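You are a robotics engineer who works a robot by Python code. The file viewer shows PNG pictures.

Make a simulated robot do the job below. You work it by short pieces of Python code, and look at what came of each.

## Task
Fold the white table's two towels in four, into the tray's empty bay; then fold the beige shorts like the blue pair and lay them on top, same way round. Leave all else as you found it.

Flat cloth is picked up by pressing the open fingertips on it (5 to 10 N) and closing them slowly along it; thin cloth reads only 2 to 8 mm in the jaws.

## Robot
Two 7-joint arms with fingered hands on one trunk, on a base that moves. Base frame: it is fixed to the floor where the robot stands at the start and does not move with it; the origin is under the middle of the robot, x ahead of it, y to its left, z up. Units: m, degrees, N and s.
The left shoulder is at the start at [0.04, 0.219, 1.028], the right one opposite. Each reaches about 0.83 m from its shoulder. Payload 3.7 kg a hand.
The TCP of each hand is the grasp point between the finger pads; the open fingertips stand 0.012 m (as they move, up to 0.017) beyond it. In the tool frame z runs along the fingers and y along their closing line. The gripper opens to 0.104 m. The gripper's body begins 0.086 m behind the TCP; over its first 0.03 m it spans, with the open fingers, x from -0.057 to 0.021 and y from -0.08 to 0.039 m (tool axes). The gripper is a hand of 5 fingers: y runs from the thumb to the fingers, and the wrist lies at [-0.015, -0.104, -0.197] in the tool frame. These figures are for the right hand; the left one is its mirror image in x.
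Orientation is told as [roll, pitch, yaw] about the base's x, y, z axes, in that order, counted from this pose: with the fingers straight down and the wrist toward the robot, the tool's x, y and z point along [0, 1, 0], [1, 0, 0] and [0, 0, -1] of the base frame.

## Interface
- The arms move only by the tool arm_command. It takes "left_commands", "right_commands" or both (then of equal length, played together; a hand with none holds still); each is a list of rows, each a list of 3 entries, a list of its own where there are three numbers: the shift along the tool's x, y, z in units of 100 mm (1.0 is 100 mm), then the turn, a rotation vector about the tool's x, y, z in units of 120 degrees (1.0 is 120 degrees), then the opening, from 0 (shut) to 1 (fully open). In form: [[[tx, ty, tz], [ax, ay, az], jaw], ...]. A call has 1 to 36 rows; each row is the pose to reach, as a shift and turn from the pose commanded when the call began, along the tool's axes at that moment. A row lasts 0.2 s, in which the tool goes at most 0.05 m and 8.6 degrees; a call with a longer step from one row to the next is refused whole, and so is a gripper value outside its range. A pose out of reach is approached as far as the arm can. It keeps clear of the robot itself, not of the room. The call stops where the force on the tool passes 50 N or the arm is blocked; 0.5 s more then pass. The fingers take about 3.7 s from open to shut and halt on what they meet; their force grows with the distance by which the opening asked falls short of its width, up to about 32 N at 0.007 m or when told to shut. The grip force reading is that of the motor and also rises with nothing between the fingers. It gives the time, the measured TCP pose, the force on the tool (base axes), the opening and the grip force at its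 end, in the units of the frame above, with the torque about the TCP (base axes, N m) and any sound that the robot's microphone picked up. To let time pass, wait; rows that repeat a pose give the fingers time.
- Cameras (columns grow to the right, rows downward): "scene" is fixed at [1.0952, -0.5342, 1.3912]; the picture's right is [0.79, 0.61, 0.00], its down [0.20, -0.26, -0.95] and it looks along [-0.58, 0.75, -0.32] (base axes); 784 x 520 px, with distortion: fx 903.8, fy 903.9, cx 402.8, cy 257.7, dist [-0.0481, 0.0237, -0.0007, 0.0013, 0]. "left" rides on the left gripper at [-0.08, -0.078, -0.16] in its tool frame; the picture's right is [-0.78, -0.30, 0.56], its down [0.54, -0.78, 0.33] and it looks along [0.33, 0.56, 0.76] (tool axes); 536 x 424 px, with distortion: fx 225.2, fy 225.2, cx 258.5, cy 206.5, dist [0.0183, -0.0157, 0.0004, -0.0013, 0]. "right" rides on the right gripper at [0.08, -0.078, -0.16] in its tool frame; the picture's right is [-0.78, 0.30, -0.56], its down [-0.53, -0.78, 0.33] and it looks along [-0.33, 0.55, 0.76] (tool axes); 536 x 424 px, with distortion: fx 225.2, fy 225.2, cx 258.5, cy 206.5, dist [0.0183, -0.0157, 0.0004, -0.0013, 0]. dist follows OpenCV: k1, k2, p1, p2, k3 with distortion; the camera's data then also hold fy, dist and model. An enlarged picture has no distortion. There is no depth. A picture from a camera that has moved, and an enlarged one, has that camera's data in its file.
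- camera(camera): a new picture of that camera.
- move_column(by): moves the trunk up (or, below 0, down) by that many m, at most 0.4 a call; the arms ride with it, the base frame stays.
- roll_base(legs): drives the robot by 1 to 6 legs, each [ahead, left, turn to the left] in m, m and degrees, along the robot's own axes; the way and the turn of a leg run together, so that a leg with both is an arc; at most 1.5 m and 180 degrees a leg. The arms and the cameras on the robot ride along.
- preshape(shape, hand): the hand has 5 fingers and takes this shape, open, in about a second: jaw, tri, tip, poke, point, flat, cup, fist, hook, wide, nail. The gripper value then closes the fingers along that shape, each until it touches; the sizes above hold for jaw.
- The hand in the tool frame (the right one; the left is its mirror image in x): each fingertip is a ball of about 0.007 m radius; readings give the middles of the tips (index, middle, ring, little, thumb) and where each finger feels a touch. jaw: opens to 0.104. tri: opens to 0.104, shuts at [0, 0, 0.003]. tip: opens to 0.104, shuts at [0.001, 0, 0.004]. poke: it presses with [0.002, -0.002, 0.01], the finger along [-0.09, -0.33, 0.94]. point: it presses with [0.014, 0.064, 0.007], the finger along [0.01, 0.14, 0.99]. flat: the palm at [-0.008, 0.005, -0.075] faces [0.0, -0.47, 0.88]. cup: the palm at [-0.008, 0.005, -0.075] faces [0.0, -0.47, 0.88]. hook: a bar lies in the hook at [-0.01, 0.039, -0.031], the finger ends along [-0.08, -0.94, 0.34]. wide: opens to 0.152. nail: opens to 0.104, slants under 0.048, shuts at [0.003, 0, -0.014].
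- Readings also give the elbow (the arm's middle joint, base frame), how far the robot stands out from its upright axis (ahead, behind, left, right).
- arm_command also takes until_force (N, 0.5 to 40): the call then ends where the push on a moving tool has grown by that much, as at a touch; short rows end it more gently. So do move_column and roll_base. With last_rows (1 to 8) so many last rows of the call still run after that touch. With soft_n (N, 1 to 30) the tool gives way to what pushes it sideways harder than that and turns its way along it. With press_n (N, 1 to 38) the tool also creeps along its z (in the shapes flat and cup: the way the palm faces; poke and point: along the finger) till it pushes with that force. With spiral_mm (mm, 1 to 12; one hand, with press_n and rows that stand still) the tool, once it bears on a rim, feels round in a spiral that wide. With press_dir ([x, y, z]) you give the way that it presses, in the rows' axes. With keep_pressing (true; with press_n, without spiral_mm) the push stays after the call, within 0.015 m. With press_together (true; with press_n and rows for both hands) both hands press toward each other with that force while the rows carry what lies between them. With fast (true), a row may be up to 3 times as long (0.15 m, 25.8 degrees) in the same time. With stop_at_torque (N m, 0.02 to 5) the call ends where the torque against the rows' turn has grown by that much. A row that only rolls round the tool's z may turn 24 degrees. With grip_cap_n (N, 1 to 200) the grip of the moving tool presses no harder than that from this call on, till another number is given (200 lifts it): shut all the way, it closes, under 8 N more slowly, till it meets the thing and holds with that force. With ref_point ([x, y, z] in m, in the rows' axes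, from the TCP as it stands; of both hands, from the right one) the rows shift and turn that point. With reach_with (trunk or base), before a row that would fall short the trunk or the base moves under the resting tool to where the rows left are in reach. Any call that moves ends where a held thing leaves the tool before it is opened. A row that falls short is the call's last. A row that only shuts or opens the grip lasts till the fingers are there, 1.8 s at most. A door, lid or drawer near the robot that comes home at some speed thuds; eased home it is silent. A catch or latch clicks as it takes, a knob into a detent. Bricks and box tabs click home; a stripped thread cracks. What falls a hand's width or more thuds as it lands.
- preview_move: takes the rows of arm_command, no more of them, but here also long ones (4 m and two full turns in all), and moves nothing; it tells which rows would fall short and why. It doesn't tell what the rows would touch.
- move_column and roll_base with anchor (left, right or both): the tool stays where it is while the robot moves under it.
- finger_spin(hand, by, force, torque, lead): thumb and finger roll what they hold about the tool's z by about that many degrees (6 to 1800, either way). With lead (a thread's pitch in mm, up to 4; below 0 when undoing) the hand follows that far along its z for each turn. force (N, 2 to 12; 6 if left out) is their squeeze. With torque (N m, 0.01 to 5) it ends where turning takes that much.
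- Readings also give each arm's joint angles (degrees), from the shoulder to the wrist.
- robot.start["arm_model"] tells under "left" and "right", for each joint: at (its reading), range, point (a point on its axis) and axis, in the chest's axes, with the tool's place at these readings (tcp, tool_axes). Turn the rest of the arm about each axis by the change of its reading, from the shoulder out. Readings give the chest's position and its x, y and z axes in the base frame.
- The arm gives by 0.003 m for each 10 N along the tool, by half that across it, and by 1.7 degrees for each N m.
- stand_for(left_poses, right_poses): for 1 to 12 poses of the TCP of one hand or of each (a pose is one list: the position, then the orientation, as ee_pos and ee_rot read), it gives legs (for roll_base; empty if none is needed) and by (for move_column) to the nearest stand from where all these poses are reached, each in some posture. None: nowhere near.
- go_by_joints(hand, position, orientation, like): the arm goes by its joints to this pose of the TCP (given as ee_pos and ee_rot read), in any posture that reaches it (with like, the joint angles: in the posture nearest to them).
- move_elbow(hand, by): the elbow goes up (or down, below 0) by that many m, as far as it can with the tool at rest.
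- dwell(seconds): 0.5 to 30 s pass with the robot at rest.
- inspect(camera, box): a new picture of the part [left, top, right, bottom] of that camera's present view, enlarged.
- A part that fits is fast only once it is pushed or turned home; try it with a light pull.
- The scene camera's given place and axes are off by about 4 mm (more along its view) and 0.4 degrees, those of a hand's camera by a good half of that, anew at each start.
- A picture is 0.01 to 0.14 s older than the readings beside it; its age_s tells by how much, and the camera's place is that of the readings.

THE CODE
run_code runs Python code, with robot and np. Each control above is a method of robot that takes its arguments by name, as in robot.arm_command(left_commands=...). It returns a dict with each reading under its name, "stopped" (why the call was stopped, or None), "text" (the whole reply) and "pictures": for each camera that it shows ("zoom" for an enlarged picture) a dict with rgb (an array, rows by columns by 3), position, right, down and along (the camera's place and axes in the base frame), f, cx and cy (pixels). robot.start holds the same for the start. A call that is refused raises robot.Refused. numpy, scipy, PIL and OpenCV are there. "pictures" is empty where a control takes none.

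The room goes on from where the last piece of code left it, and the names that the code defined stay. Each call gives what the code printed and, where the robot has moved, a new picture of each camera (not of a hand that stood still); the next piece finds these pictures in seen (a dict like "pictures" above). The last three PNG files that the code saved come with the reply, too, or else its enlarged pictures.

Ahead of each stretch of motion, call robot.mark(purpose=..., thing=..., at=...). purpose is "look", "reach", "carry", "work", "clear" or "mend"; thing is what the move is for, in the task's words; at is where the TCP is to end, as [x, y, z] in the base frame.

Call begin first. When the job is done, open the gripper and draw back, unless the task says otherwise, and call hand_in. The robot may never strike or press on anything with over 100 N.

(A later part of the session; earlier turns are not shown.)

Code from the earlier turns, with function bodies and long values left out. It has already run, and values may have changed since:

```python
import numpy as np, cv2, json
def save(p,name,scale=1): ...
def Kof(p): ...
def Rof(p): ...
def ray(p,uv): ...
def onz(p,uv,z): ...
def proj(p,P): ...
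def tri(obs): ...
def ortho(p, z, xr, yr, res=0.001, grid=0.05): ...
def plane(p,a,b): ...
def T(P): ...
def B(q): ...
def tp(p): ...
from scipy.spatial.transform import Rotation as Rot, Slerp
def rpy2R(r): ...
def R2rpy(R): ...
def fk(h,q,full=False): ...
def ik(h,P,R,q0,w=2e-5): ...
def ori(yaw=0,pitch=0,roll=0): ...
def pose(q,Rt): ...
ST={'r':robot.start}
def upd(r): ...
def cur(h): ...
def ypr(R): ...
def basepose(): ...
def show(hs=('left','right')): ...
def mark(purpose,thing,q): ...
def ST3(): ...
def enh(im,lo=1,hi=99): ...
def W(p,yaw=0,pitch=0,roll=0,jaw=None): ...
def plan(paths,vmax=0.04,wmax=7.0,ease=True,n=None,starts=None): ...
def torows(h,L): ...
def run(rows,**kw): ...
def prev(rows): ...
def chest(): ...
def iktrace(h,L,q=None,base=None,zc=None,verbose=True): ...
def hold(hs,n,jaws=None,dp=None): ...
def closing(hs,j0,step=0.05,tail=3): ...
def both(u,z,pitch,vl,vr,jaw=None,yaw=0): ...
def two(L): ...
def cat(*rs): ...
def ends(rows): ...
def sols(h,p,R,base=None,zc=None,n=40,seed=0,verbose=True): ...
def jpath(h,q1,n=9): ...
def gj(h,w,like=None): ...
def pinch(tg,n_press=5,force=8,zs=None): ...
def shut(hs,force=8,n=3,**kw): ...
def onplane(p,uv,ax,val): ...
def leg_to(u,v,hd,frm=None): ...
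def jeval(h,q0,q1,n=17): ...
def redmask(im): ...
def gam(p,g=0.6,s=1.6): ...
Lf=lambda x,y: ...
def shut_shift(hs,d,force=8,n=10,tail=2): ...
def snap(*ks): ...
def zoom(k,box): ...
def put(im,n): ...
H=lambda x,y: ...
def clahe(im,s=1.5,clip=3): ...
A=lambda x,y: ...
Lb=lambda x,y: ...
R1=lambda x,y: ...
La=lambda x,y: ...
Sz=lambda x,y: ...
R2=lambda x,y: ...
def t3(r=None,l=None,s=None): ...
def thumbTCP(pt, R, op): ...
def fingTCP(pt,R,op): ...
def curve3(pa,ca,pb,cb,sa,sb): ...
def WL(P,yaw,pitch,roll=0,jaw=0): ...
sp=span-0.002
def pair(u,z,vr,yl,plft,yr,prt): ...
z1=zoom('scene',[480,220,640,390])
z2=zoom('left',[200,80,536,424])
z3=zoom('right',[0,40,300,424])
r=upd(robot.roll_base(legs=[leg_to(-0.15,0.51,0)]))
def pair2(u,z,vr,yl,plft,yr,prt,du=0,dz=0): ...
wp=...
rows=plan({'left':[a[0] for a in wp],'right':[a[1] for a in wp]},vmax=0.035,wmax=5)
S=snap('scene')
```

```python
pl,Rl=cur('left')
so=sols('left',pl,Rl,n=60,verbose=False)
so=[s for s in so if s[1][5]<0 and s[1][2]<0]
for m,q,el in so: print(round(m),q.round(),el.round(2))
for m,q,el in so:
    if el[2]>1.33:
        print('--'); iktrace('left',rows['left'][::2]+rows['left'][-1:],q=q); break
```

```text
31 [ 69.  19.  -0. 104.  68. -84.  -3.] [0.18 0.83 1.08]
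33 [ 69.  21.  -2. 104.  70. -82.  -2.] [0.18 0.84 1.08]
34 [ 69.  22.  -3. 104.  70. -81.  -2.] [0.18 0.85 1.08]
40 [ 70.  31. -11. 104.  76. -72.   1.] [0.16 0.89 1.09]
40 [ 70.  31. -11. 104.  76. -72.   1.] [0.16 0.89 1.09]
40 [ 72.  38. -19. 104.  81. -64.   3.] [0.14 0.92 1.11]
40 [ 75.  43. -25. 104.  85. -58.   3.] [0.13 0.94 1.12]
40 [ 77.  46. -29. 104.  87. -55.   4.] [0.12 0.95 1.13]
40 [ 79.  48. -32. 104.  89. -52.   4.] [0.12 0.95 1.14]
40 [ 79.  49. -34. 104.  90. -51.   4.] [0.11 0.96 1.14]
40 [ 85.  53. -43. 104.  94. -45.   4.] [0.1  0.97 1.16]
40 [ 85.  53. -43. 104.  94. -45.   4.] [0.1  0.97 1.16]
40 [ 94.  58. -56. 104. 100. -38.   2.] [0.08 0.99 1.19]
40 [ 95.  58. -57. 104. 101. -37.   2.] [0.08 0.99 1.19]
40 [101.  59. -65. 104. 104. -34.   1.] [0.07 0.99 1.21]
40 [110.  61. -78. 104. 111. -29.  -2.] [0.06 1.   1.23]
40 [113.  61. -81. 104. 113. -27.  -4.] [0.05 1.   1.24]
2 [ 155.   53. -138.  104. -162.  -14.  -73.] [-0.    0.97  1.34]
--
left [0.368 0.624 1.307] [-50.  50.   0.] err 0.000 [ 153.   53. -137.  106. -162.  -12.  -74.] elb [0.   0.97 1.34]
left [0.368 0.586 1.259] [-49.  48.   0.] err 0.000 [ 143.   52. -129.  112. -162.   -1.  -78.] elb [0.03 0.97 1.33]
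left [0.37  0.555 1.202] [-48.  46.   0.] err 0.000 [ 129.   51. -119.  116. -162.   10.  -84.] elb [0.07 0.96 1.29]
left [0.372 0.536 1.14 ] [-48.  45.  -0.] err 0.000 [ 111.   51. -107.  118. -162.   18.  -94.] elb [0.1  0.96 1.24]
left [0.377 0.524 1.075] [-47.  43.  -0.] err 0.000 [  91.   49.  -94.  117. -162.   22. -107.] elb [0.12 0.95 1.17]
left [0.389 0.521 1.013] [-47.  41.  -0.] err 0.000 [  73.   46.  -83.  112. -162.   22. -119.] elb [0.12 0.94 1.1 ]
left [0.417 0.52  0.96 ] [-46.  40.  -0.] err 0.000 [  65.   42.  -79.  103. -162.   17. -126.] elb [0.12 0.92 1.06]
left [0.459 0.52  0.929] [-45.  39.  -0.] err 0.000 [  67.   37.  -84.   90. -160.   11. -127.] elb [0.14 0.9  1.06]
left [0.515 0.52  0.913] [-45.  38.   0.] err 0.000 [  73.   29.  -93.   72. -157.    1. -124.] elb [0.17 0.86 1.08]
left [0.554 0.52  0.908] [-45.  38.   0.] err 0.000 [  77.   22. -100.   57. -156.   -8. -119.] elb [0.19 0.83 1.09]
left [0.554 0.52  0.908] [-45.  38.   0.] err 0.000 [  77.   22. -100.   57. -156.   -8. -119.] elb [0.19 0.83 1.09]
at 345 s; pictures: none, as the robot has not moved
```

```python
mark('carry','beige shorts, before the table edge',(0.37,0.35,1.33))
r=upd(robot.roll_base(legs=[leg_to(-0.15,0.375,0)])); print(r['stopped']); show()
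vr=0.2
wp=[pair2(0.375,1.22,vr,-46,45,18,50,0,0.02),pair2(0.385,1.09,vr,-42,39,16,43,0,0.022),pair2(0.44,0.985,vr,-40,34,14,37,0.012,0.018),pair2(0.52,0.935,vr,-40,31,14,33,0.022,0.005),pair2(0.585,0.92,vr,-40,31,14,33,0.024,0)]
rows=plan({'left':[a[0] for a in wp],'right':[a[1] for a in wp]},vmax=0.035,wmax=5)
pv=prev(rows)
iktrace('left',rows['left'][::3]+rows['left'][-1:])
```

```text
None
t 347.4 base [-0.153  0.381 -0.4  ] chest z 1.1649 out [0.56, 0.34, 0.55, 0.56]
left p [0.367 0.499 1.316] ypr [-50.4  50.1   0.4] open 0.0 gf 32.1 F [-0.1 -1.9 -1.3] elbow [0.042 0.863 1.247] q [118.4, 61.2, -88.1, 104.4, 116.2, -24.9, -5.2]
right p [0.369 0.2   1.33 ] ypr [19.8 55.9 -0.4] open 0.0 gf 32.0 F [ 1.3 -0.1 -1.9] elbow [ 0.052 -0.113  1.204] q [99.6, 61.1, -59.8, 121.0, 47.1, -53.0, 54.5]
18 rows; every row is in reach
left fingertips at the last pose, as now bent (base frame): [[0.331, 0.665, 0.921], [0.31, 0.689, 0.907], [0.324, 0.703, 0.915], [0.323, 0.718, 0.927], [0.318, 0.67, 0.918]]
right fingertips at the last pose, as now bent (base frame): [[0.458, 0.424, 0.918], [0.467, 0.412, 0.919], [0.476, 0.393, 0.919], [0.48, 0.379, 0.931], [0.455, 0.413, 0.914]]
left [0.367 0.499 1.303] [-50.  50.   0.] err 0.000 [118.  62. -89. 106. 115. -24.  -5.] elb [0.04 0.86 1.24]
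left [0.369 0.5   1.211] [-47.  46.   0.] err 0.000 [114.  66. -98. 115.  94. -16.  10.] elb [0.03 0.87 1.22]
left [0.373 0.5   1.111] [-44.  42.  -0.] err 0.000 [ 93.  66. -89. 119.  61. -17.  33.] elb [0.04 0.88 1.17]
left [0.387 0.5   1.016] [-41.  37.  -0.] err 0.000 [ 74.  63. -82. 115.  42. -18.  41.] elb [0.05 0.87 1.12]
left [0.432 0.5   0.945] [-40.  33.  -0.] err 0.000 [ 72.  54. -87. 101.  41. -13.  38.] elb [0.08 0.84 1.1 ]
left [0.513 0.501 0.915] [-40.  31.   0.] err 0.000 [  88.   39. -114.   77.   44.    4.   49.] elb [0.15 0.78 1.15]
left [0.552 0.501 0.91 ] [-40.  31.   0.] err 0.000 [  91.   30. -123.   62.   44.   13.   58.] elb [0.18 0.74 1.16]
at 348 s; pictures: scene, right, left
```

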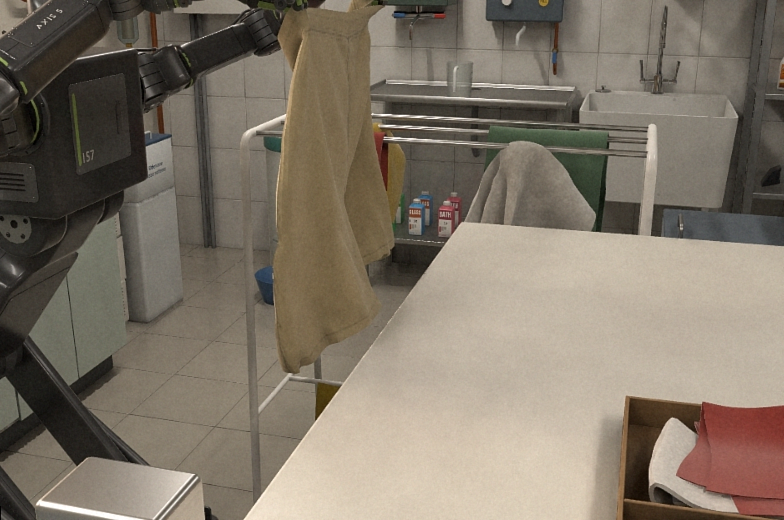

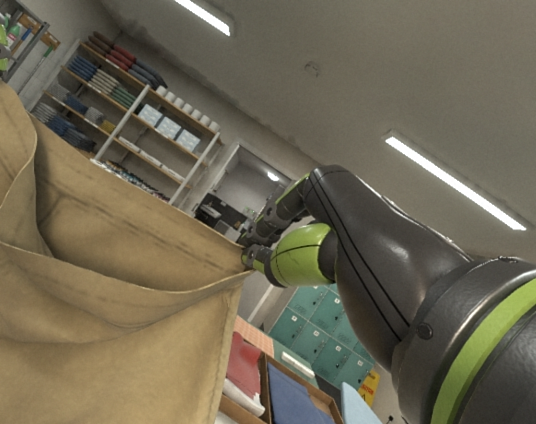

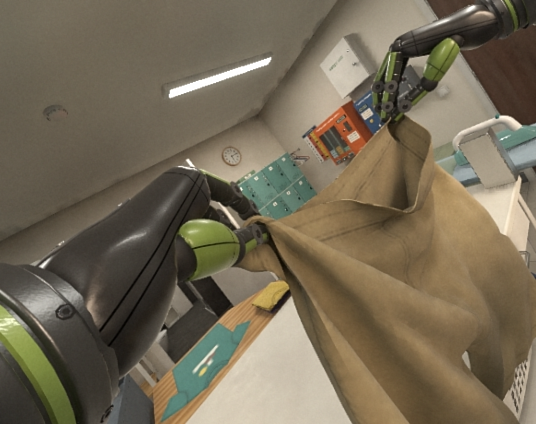

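```python
wp=[pair2(0.35,1.23,vr,-46,45,18,50,0,0.02),pair2(0.365,1.09,vr,-42,39,16,43,0,0.022),pair2(0.44,0.985,vr,-40,34,14,37,0.012,0.018),pair2(0.52,0.935,vr,-41,33,14,33,0.022,0.005),pair2(0.585,0.92,vr,-42,34,14,33,0.024,0)]
rows=plan({'left':[a[0] for a in wp],'right':[a[1] for a in wp]},vmax=0.03,wmax=5)
pv=prev(rows)
if 'every row is in reach' in pv['text']:
    mark('work','beige shorts, lay them flat over the table edge',(0.92,0.35,0.92))
    r=run(rows); print(r['stopped']); show()
    z1=zoom('scene',[200,180,560,500]); put(clahe(z1['rgb'],1.5,2),'c')
    if not r['stopped']:
        r=upd(robot.roll_base(legs=[leg_to(0.18,0.381,0)])); print(r['stopped']); show()
        z1=zoom('scene',[280,200,760,460]); put(clahe(z1['rgb'],1.6,2),'b')
```

```text
22 rows; every row is in reach
left fingertips at the last pose, as now bent (base frame): [[0.33, 0.665, 0.921], [0.311, 0.689, 0.906], [0.325, 0.703, 0.914], [0.325, 0.719, 0.926], [0.318, 0.67, 0.918]]
right fingertips at the last pose, as now bent (base frame): [[0.458, 0.424, 0.918], [0.467, 0.412, 0.919], [0.476, 0.393, 0.919], [0.48, 0.379, 0.931], [0.455, 0.413, 0.914]]
None
t 356.2 base [-0.153  0.381 -0.4  ] chest z 1.1657 out [0.76, 0.34, 0.45, 0.45]
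left p [0.55  0.499 0.908] ypr [-42.2  33.7  -0.1] open 0.0 gf 31.7 F [-1.3 -4.1 -0.3] elbow [0.168 0.747 1.143] q [87.1, 32.0, -117.3, 61.6, 37.4, 15.3, 59.2]
right p [0.584 0.203 0.919] ypr [14.1 33.2  0.2] open 0.0 gf 32.2 F [-1.6  1.3 -1.2] elbow [ 0.146 -0.006  1.077] q [70.2, 34.4, -81.3, 69.2, 18.2, -22.5, 62.6]
None
t 360.1 base [0.183 0.377 0.4  ] chest z 1.1659 out [0.76, 0.34, 0.45, 0.45]
left p [0.886 0.506 0.908] ypr [-41.7  33.7  -0.1] open 0.0 gf 31.8 F [ 0.1 -3.8  0.3] elbow [0.501 0.751 1.143] q [87.1, 31.9, -117.3, 61.4, 37.5, 15.3, 59.2]
right p [0.921 0.21  0.919] ypr [14.5 33.2  0.2] open 0.0 gf 31.8 F [-0.5  2.1 -1. ] elbow [ 0.484 -0.002  1.077] q [70.2, 34.4, -81.3, 69.1, 18.1, -22.5, 62.6]
at 360 s; pictures: scene, right, left, c.png, b.png
```

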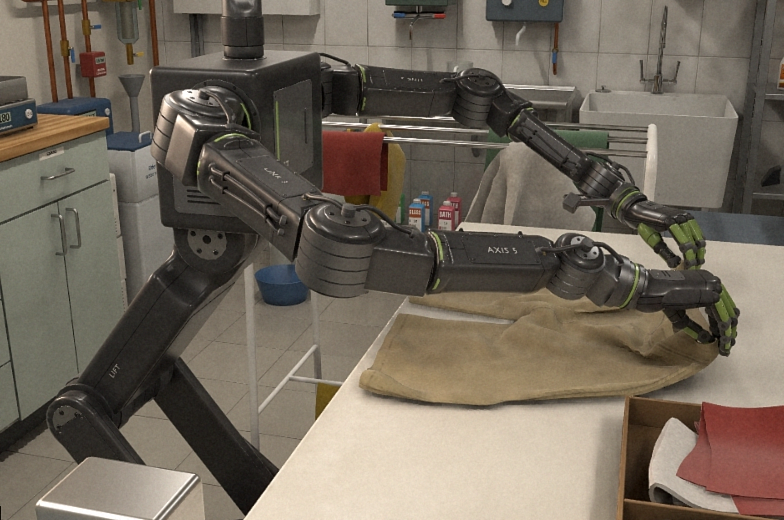

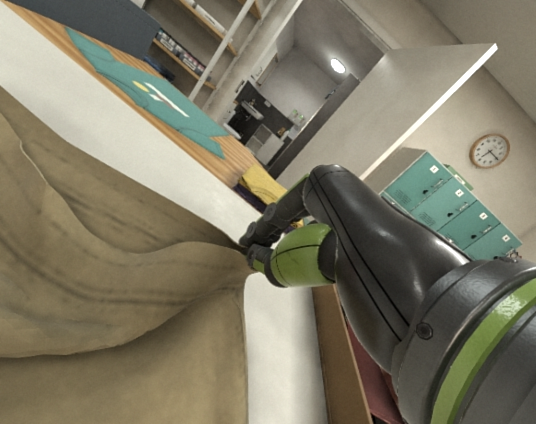

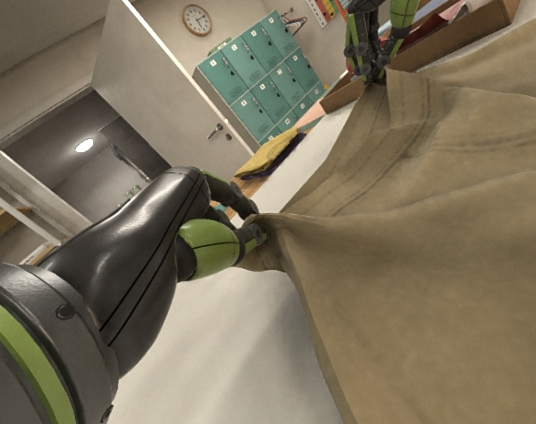

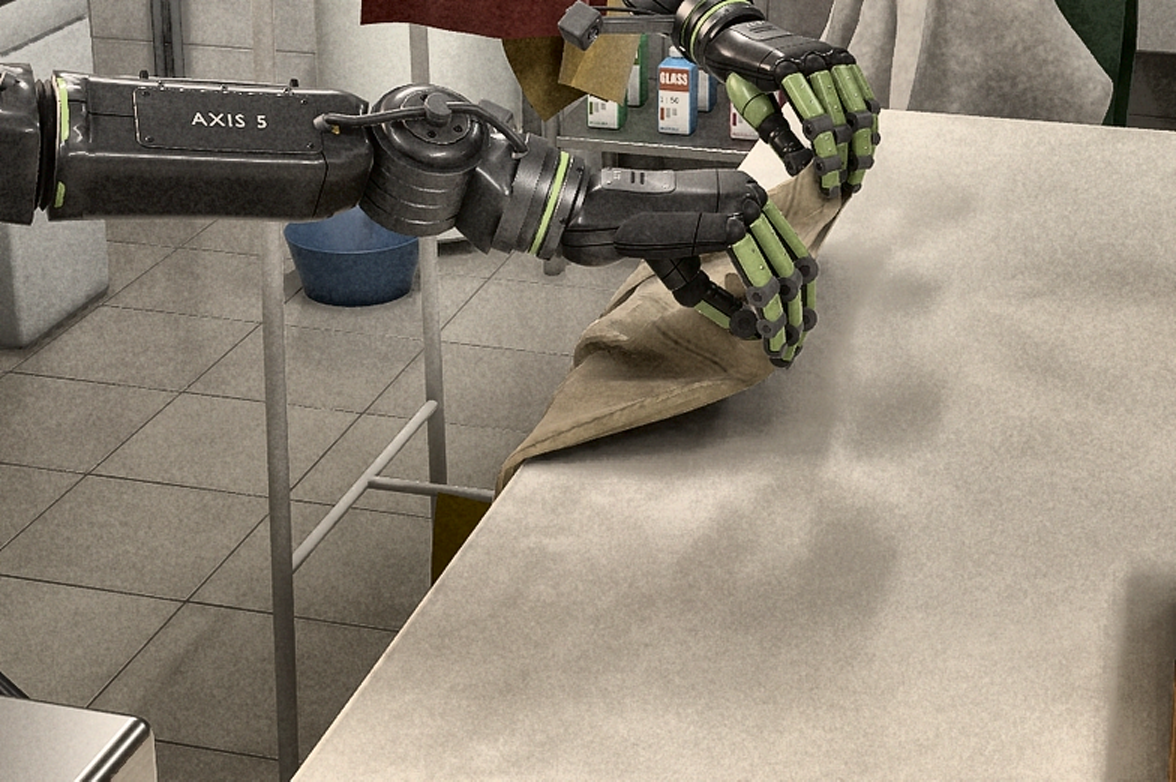

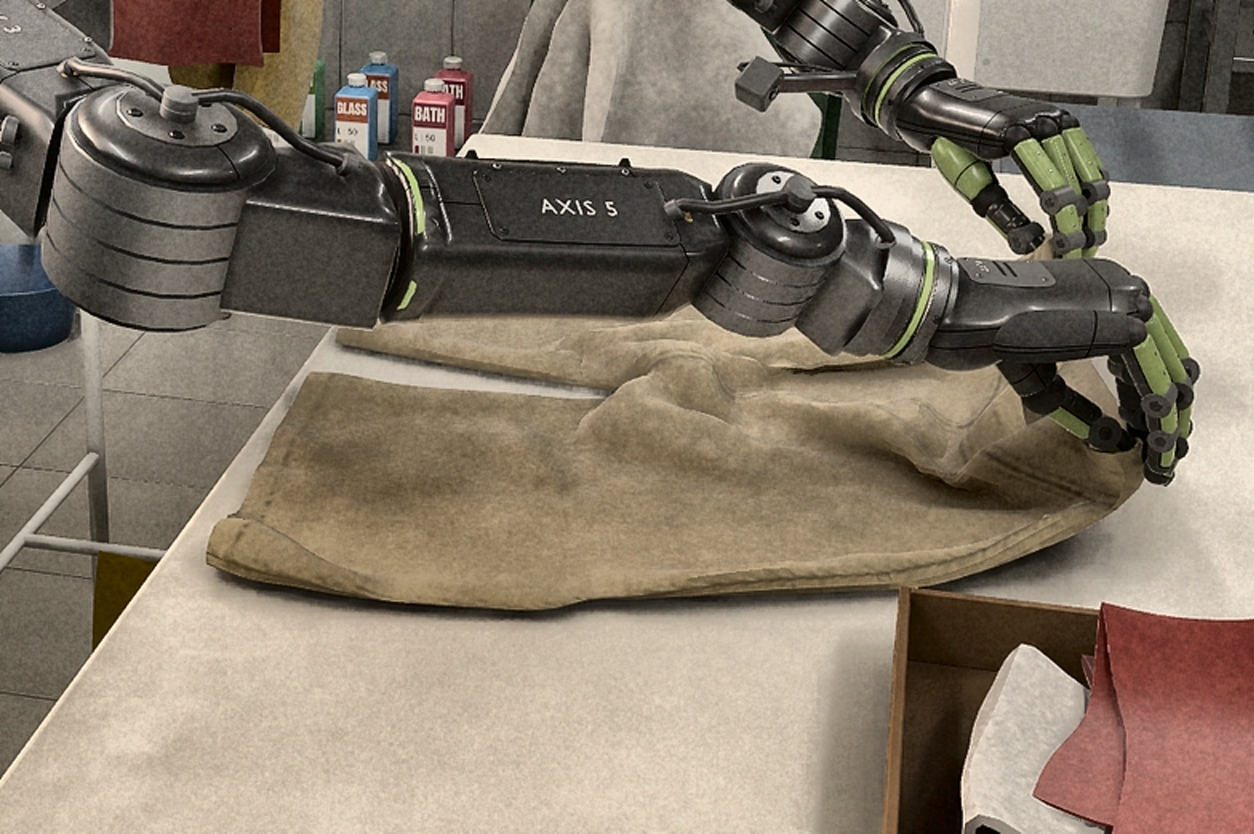

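```python
mark('work','beige shorts, pull the waistband straight',(0.925,0.17,0.89))
pl,Rl=cur('left'); pr,Rr=cur('right')
rows=plan({'left':[(pl+[0.006,0,-0.016],Rl,0)],'right':[(pr+[0.008,0,-0.028],Rr,0)]},vmax=0.012)
r=run(rows)
r=run(hold(('right',),1),grip_cap_n=3); show()
pr,Rr=cur('right')
rows=plan({'right':[(pr+[0.004,-0.04,0],Rr,0)]},vmax=0.005,ease=False)
r=run(rows,until_force=4); print(r['stopped']); show(); print(r['right_fingertips'])
z3=zoom('right',[0,60,330,424]); put(clahe(z3['rgb'],1.8,2),'a'); z2=zoom('left',[230,0,536,300]); put(clahe(z2['rgb'],1.8,2),'b'); z1=zoom('scene',[560,260,784,410]); put(clahe(z1['rgb'],1.4,2),'c')
```

```text
t 362.2 base [0.183 0.377 0.4  ] chest z 1.1659 out [0.77, 0.34, 0.44, 0.44]
left p [0.891 0.505 0.892] ypr [-41.7  33.7  -0.1] open 0.0 gf 32.3 F [ 0.2 -2.8  0.1] elbow [0.506 0.74  1.131] q [84.8, 29.7, -117.2, 56.9, 37.5, 17.6, 59.1]
right p [0.929 0.209 0.891] ypr [14.5 33.2  0.3] open 0.0 gf 6.9 F [ 0.5  0.4 -0.6] elbow [0.485 0.012 1.06 ] q [66.9, 31.4, -79.3, 63.0, 15.1, -18.7, 62.6]
STOPPED: stopped in row 4 (right hand): the force on the tool changed by as much as was asked; the commanded pose now lies on the row's line, as far along as the tool got
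stopped in row 4 (right hand): the force on the tool changed by as much as was asked; the commanded pose now lies on the row's line, as far along as the tool got
t 363.6 base [0.183 0.377 0.4  ] chest z 1.1659 out [0.77, 0.34, 0.43, 0.44]
left p [0.892 0.504 0.893] ypr [-41.8  33.8  -0.3] open 0.0 gf 32.2 F [ 0.3 -3.7  0.6] elbow [0.506 0.739 1.131] q [84.8, 29.5, -117.3, 56.7, 37.5, 17.9, 59.3]
right p [0.93  0.201 0.891] ypr [14.5 33.2  0.3] open 0.0 gf 2.9 F [ 0.2  1.5 -0.6] elbow [0.484 0.008 1.061] q [67.1, 32.1, -79.7, 62.6, 16.2, -17.6, 61.9]
[[0.0073, 0.0041, 0.0051], [-0.011, 0.0033, 0.0044], [-0.0275, -0.0002, 0.0011], [-0.0423, 0.0015, -0.0119], [0.0007, -0.0084, 0.0042]]
at 364 s; pictures: scene, right, left, a.png, b.png, c.png
```

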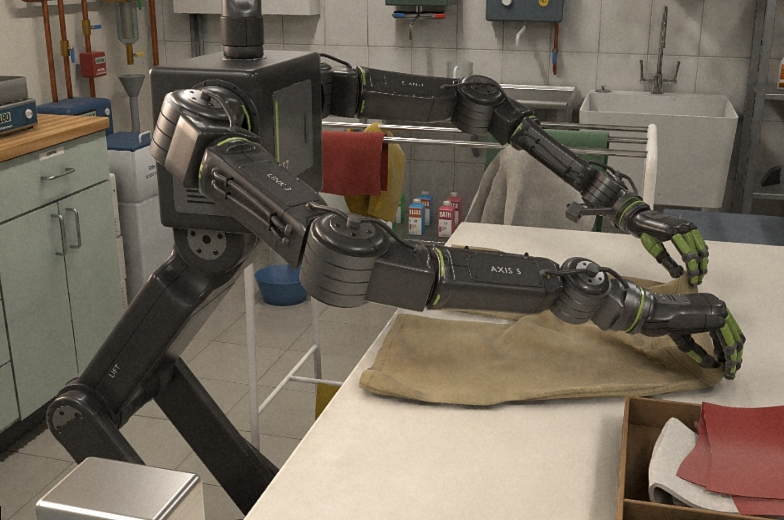

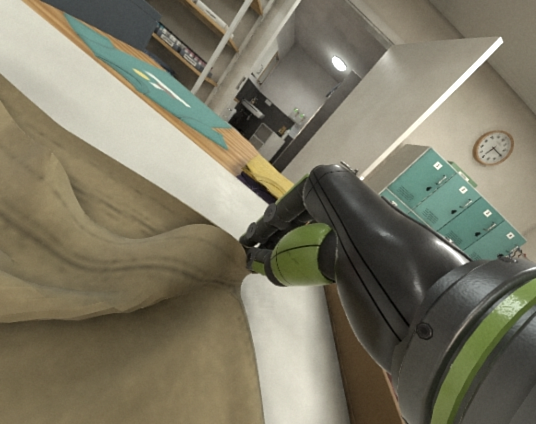

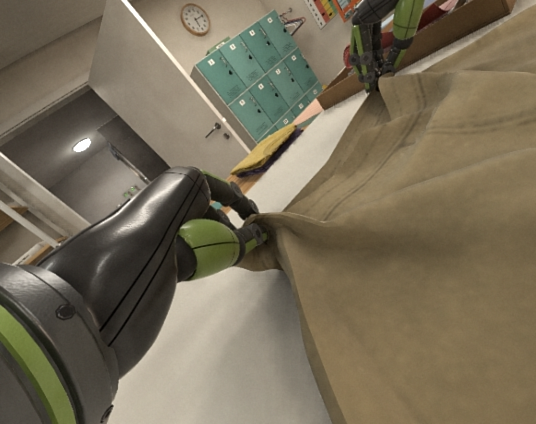

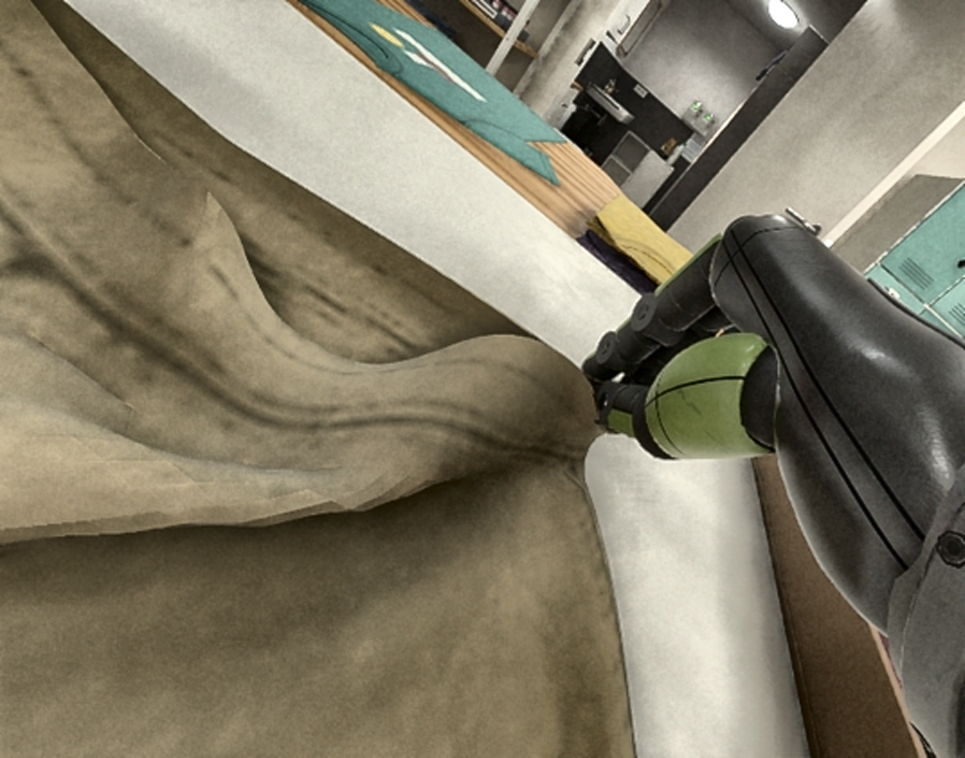

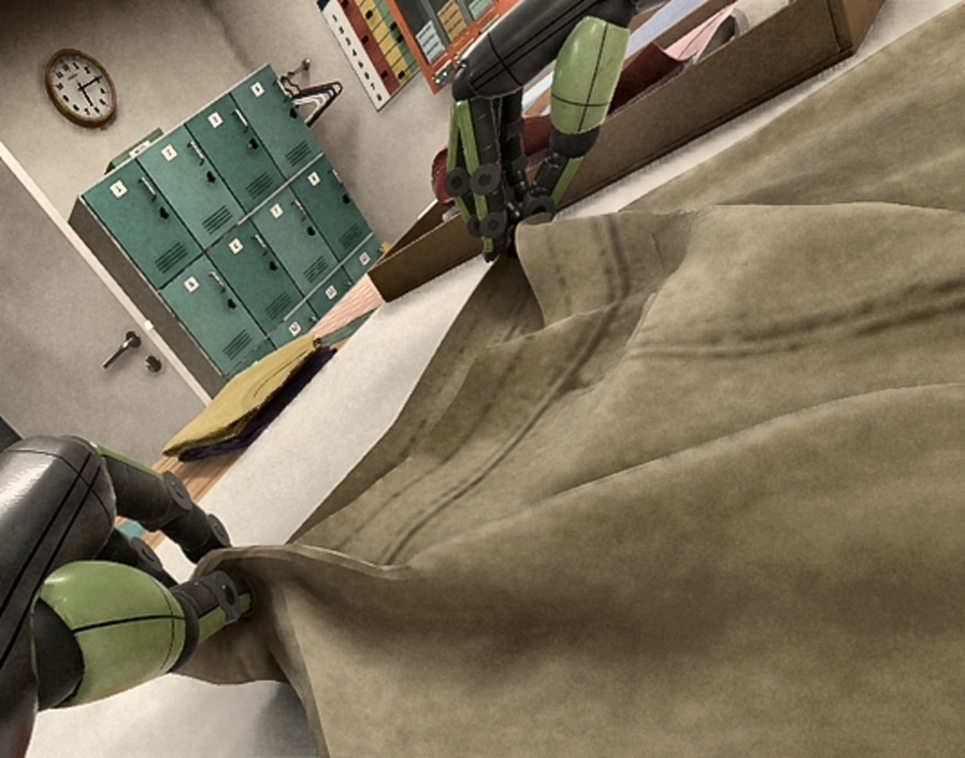

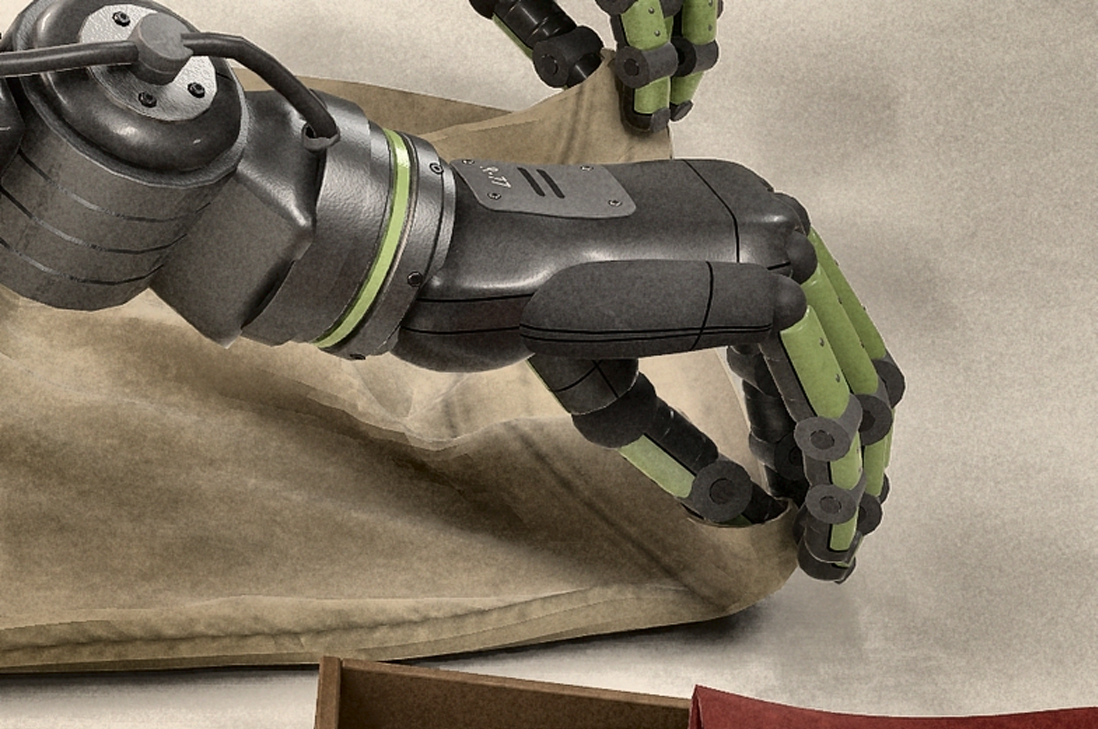

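```python
mark('clear','beige shorts, right waistband corner',(0.93,0.2,0.95))
pr,Rr=cur('right')
r=run({'right':[(pr+[0.002,0,-0.003],Rr,0.35)]*2},grip_cap_n=200)
rows=plan({'right':[W(pr+[0.003,0.002,0.03],14,32,0,0.35),W((0.90,0.2,0.98),16,27,0,0.4),W((0.72,0.22,1.04),35,8,0,0.45),W((0.60,0.25,1.05),55,0,0,0.45)]},vmax=0.035,wmax=6)
pv=prev(rows); iktrace('right',rows['right'][::3]+rows['right'][-1:])
mark('reach','beige shorts, left hem corner',(0.60,0.25,1.05))
if 'every row is in reach' in pv['text']:
    r=run(rows); print(r['stopped']); show()
    S=snap(); put(np.hstack([ortho(S[c],0.865,(0.42,1.0),(0.0,0.72),0.0011) for c in ('scene','right')]),'c')
    z1=zoom('scene',[330,230,770,440]); put(clahe(z1['rgb'],1.6,2),'b')
```

```text
14 rows; every row is in reach
right fingertips at the last pose, as now bent (base frame): [[0.451, 0.492, 1.045], [0.467, 0.487, 1.045], [0.483, 0.485, 1.049], [0.499, 0.483, 1.061], [0.445, 0.439, 1.047]]
right [0.933 0.202 0.902] [14. 33.  0.] err 0.000 [ 69.  32. -82.  63.  19. -19.  61.] elb [0.49 0.01 1.07]
right [0.895 0.2   0.984] [17. 26. -0.] err 0.000 [ 83.  40. -88.  78.  46. -31.  45.] elb [ 0.48 -0.03  1.14]
right [0.805 0.208 1.023] [27. 16. -1.] err 0.000 [ 91.  49. -88.  94.  68. -43.  28.] elb [ 0.45 -0.07  1.17]
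right [0.703 0.223 1.042] [38.  7. -0.] err 0.000 [ 96.  55. -86. 109.  82. -55.  20.] elb [ 0.43 -0.09  1.19]
right [0.613 0.246 1.05 ] [53.  1. -0.] err 0.000 [ 99.  57. -84. 120.  93. -62.  12.] elb [ 0.41 -0.1   1.2 ]
right [0.6  0.25 1.05] [55. -0.  0.] err 0.000 [ 99.  57. -84. 122.  94. -63.  12.] elb [ 0.41 -0.1   1.2 ]
None
t 367.6 base [0.183 0.377 0.4  ] chest z 1.1657 out [0.75, 0.34, 0.43, 0.54]
left p [0.891 0.503 0.893] ypr [-41.8  33.7  -0.3] open 0.0 gf 31.8 F [-1.  -0.8 -0.3] elbow [0.507 0.739 1.131] q [84.6, 29.5, -117.0, 56.5, 36.5, 17.7, 60.0]
right p [0.599 0.25  1.05 ] ypr [55.1  0.1 -0.2] open 0.0454 gf 0.1 F [ 0.6 -0.1 -0.4] elbow [ 0.401 -0.098  1.228] q [110.1, 57.8, -97.0, 121.7, 97.8, -56.3, 10.4]
at 368 s; pictures: scene, right, c.png, b.png
```

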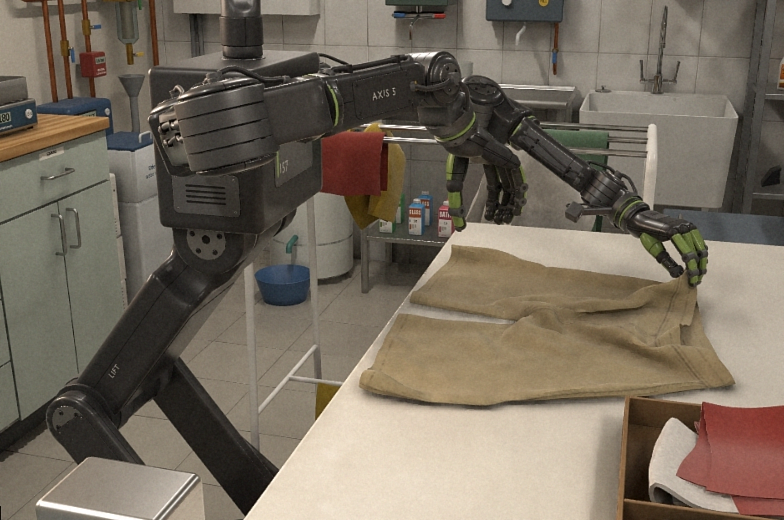

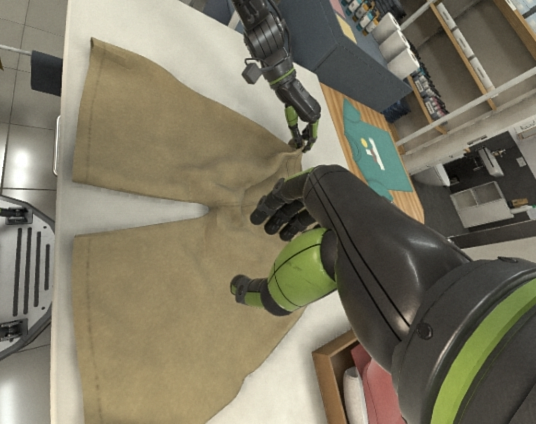

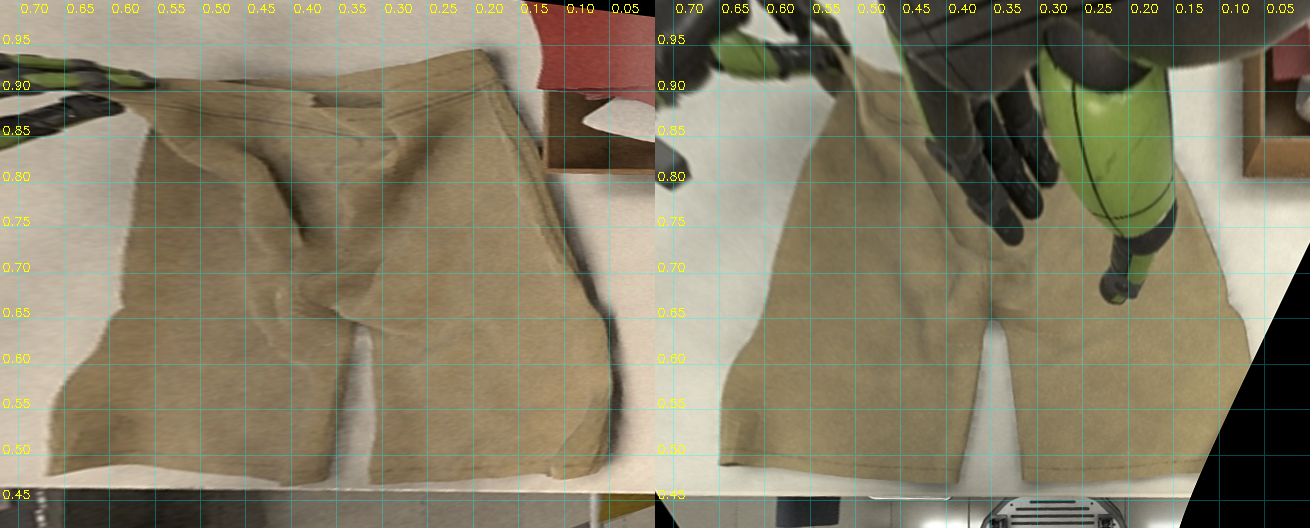

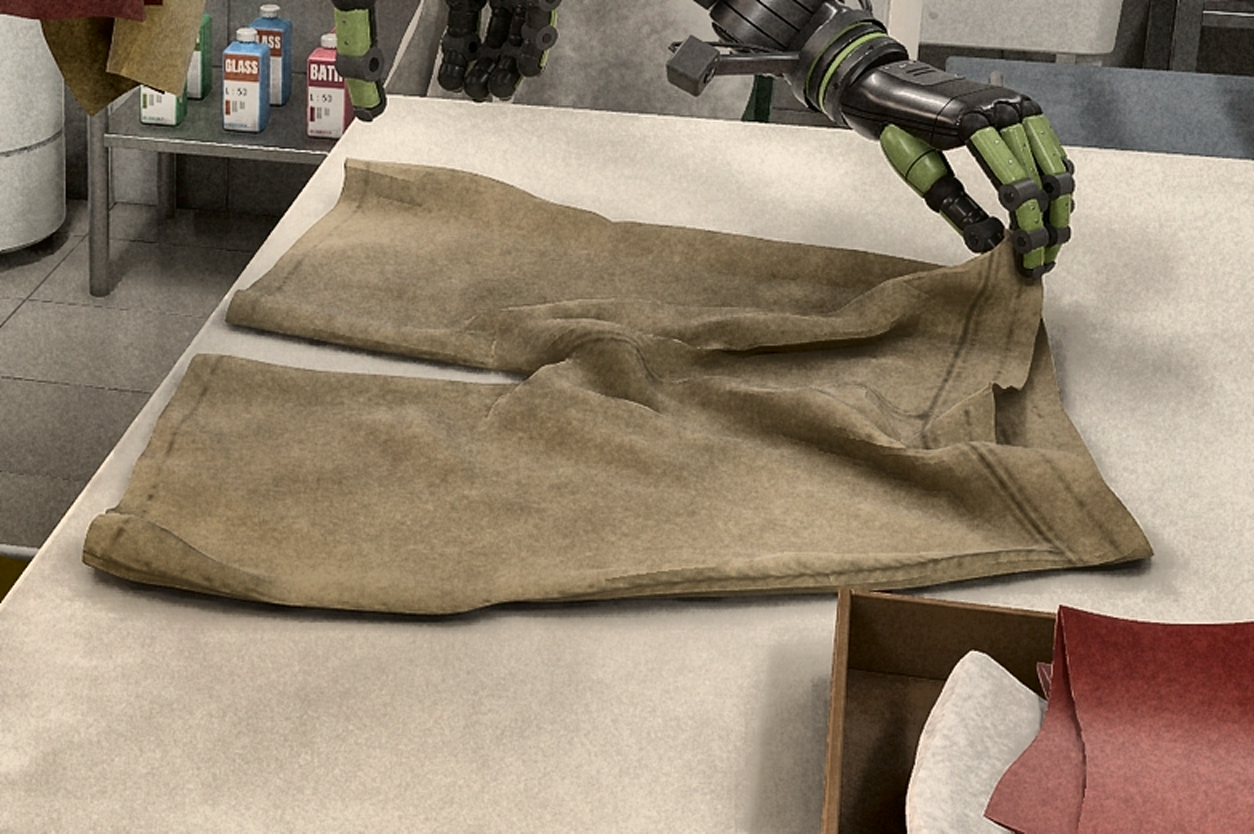

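```python
z3=zoom('right',[60,20,170,110]); z1=zoom('scene',[425,230,515,290])
put(clahe(z3['rgb'],1.5,3),'a'); put(clahe(z1['rgb'],1.2,3),'b')
print('L hem corner',tri([(S['right'],(92,38)),(S['scene'],(452,245))]))
def armpts(h,q,base,zc):
    c=np.array([base[0],base[1],zc]);Rc=Rot.from_euler('z',base[2],degrees=True).as_matrix()
    p,R,pts=fk(h,q,True); P=[Rc@x+c for x in pts]; p=Rc@p+c; R=Rc@R
    sx=1 if h=='right' else -1
    segs=[(P[1],P[3],0.06),(P[3],P[5],0.055),(P[5],p+R@[-0.015*sx,0.02,-0.09],0.045),(p+R@[-0.015*sx,0.03,-0.09],p+R@[-0.015*sx,0.03,0],0.035),(p+R@[0.08*sx,-0.078,-0.165],p+R@[0.08*sx,-0.078,-0.18],0.03)]
    return segs
def clear(ql,qr,base,zc):
    best=(9,)
    for i,(a,b,ra) in enumerate(armpts('left',ql,base,zc)):
        for j,(c,d,rb) in enumerate(armpts('right',qr,base,zc)):
            A_=a+np.linspace(0,1,12)[:,None]*(b-a); B_=c+np.linspace(0,1,12)[:,None]*(d-c)
            dd=np.linalg.norm(A_[:,None]-B_[None],axis=2).min()-ra-rb
            if dd<best[0]: best=(round(dd,3),i,j)
    return best
pl,Rl=cur('left')
for bv in (0.377,0.43,0.48):
    bs=(0.183,bv,0)
    ql=iktrace('left',[(pl,Rl)],base=bs,zc=1.166); qr=ST['r']['right_joint angles']
    for w in [W((0.55,0.45,1.0),80,0),W((0.515,0.6,0.95),88,0),W((0.515,0.635,0.873),88,0),W((0.515,0.58,1.0),88,10),W((0.515,0.45,1.12),85,20)]:
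        qr=iktrace('right',[w],q=qr,base=bs,zc=1.166); print('   clear',clear(ql,qr,bs,1.166))
```

```text
L hem corner (array([0.488, 0.631, 0.877]), [0.002656334613886104, 0.0026563346138862814])
left [0.891 0.503 0.893] [-42.  34.  -0.] err 0.000 [  84.   29. -118.   54.   36.   19.   61.] elb [0.51 0.73 1.13]
right [0.55 0.45 1.  ] [80. -0.  0.] err 0.000 [102.  22. -97. 112.  92. -48.  11.] elb [0.52 0.05 1.22]
   clear (np.float64(0.1), 4, 3)
right [0.515 0.6   0.95 ] [88. -0.  0.] err 0.000 [ 95.  -5. -99.  91.  88. -44.  11.] elb [0.54 0.21 1.19]
   clear (np.float64(0.013), 1, 2)
right [0.515 0.635 0.873] [88. -0.  0.] err 0.000 [  87.  -13. -105.   81.   83.  -39.   10.] elb [0.53 0.25 1.14]
   clear (np.float64(0.038), 1, 2)
right [0.515 0.58  1.   ] [88. 10.  0.] err 0.000 [ 96.   5. -94. 102.  85. -39.  14.] elb [0.54 0.15 1.2 ]
   clear (np.float64(0.032), 1, 3)
right [0.515 0.45  1.12 ] [85. 20.  0.] err 0.000 [100.  34. -80. 121. 100. -42.   6.] elb [ 0.49 -0.    1.22]
   clear (np.float64(0.146), 0, 3)
left [0.891 0.503 0.893] [-42.  34.  -0.] err 0.000 [  83.   24. -114.   56.   37.   13.   59.] elb [0.52 0.76 1.12]
right [0.55 0.45 1.  ] [80. -0.  0.] err 0.000 [101.  32. -97. 117.  95. -48.   5.] elb [0.5  0.06 1.22]
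   clear (np.float64(0.1), 4, 3)
right [0.515 0.6   0.95 ] [88. -0.  0.] err 0.000 [ 96.   4. -99. 101.  87. -44.  12.] elb [0.54 0.21 1.19]
   clear (np.float64(0.03), 1, 2)
right [0.515 0.635 0.873] [88. -0.  0.] err 0.000 [  87.   -3. -105.   92.   79.  -39.   13.] elb [0.54 0.25 1.15]
   clear (np.float64(0.049), 1, 2)
right [0.515 0.58  1.   ] [88. 10.  0.] err 0.000 [ 96.  14. -94. 110.  86. -39.  12.] elb [0.53 0.15 1.2 ]
   clear (np.float64(0.052), 1, 3)
right [0.515 0.45  1.12 ] [85. 20.  0.] err 0.000 [ 98.  44. -77. 125. 108. -45.  -3.] elb [0.46 0.   1.2 ]
   clear (np.float64(0.169), 1, 3)
left [0.891 0.503 0.893] [-42.  34.  -0.] err 0.000 [  81.   19. -110.   54.   37.    8.   57.] elb [0.52 0.79 1.11]
right [0.55 0.45 1.  ] [80. -0.  0.] err 0.000 [101.  42. -97. 121.  99. -50.  -2.] elb [0.47 0.06 1.21]
   clear (np.float64(0.1), 4, 3)
right [0.515 0.6   0.95 ] [88. -0.  0.] err 0.000 [ 95.  13. -99. 110.  86. -45.  11.] elb [0.53 0.21 1.19]
   clear (np.float64(0.042), 1, 2)
right [0.515 0.635 0.873] [88. -0.  0.] err 0.000 [  87.    6. -105.  101.   75.  -40.   13.] elb [0.54 0.25 1.14]
   clear (np.float64(0.054), 1, 2)
right [0.515 0.58  1.   ] [88. 10.  0.] err 0.000 [ 95.  24. -93. 117.  88. -40.   8.] elb [0.52 0.15 1.19]
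   clear (np.float64(0.066), 1, 3)
right [0.515 0.45  1.12 ] [85. 20.  0.] err 0.000 [ 95.  53. -73. 126. 116. -49. -12.] elb [0.43 0.02 1.19]
   clear (np.float64(0.173), 4, 3)
at 368 s; pictures: a.png, b.png
```

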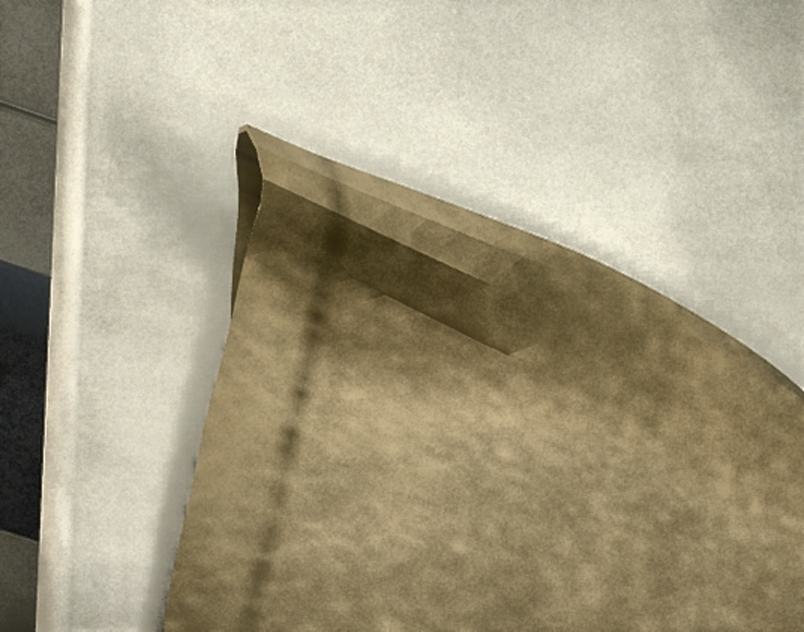

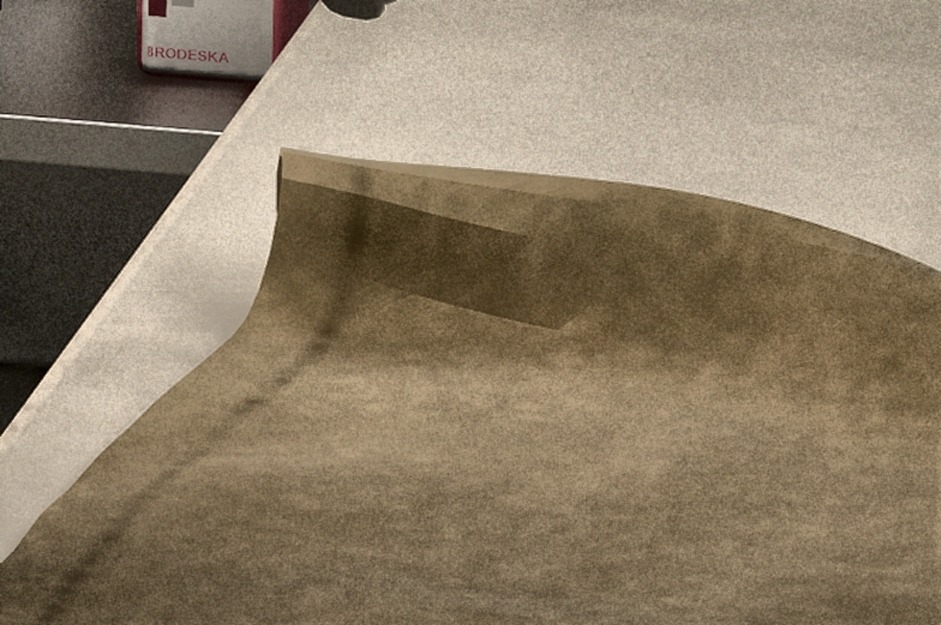

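```python
mark('reach','beige shorts, left hem corner',(0.51,0.622,0.875))
rows=plan({'right':[W((0.545,0.43,0.97),78,4,0,0.45),W((0.515,0.57,0.92),88,4,0,0.45),W((0.51,0.62,0.908),89,2,0,0.45)]},vmax=0.035,wmax=6)
pv=prev(rows)
q=ST['r']['right_joint angles']; ql=ST['r']['left_joint angles']
for w in rows['right']: q=iktrace('right',[w],q=q,verbose=False); print(clear(ql,q,basepose(),1.166),end=' ')
if 'every row is in reach' in pv['text']:
    r=run(rows); print(r['stopped']); show()
    z3b=zoom('right',[150,170,370,340]); put(clahe(z3b['rgb'],1.6,2),'a')
```

```text
14 rows; every row is in reach
right fingertips at the last pose, as now bent (base frame): [[0.207, 0.797, 0.905], [0.223, 0.804, 0.905], [0.237, 0.809, 0.909], [0.251, 0.818, 0.921], [0.235, 0.743, 0.904]]
(np.float64(0.228), 4, 3) (np.float64(0.207), 4, 3) (np.float64(0.182), 4, 3) (np.float64(0.16), 4, 3) (np.float64(0.141), 4, 3) (np.float64(0.126), 4, 3) (np.float64(0.115), 4, 3) (np.float64(0.108), 4, 3) (np.float64(0.105), 4, 2) (np.float64(0.088), 1, 2) (np.float64(0.068), 1, 2) (np.float64(0.049), 1, 2) (np.float64(0.036), 1, 2) (np.float64(0.03), 1, 2) None
t 371.4 base [0.183 0.377 0.4  ] chest z 1.1663 out [0.75, 0.34, 0.44, 0.28]
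left p [0.891 0.505 0.893] ypr [-41.8  33.8  -0.3] open 0.0 gf 32.3 F [-0.5 -0.7  0. ] elbow [0.506 0.74  1.131] q [84.6, 29.5, -116.9, 56.7, 36.5, 17.5, 59.9]
right p [0.511 0.62  0.908] ypr [89.1  2.1  0.3] open 0.0454 gf 0.0 F [ 0.1 -0.1  0.1] elbow [0.536 0.215 1.133] q [84.1, -6.3, -96.1, 89.7, 77.6, -45.8, 10.6]
at 371 s; pictures: scene, right, a.png
```

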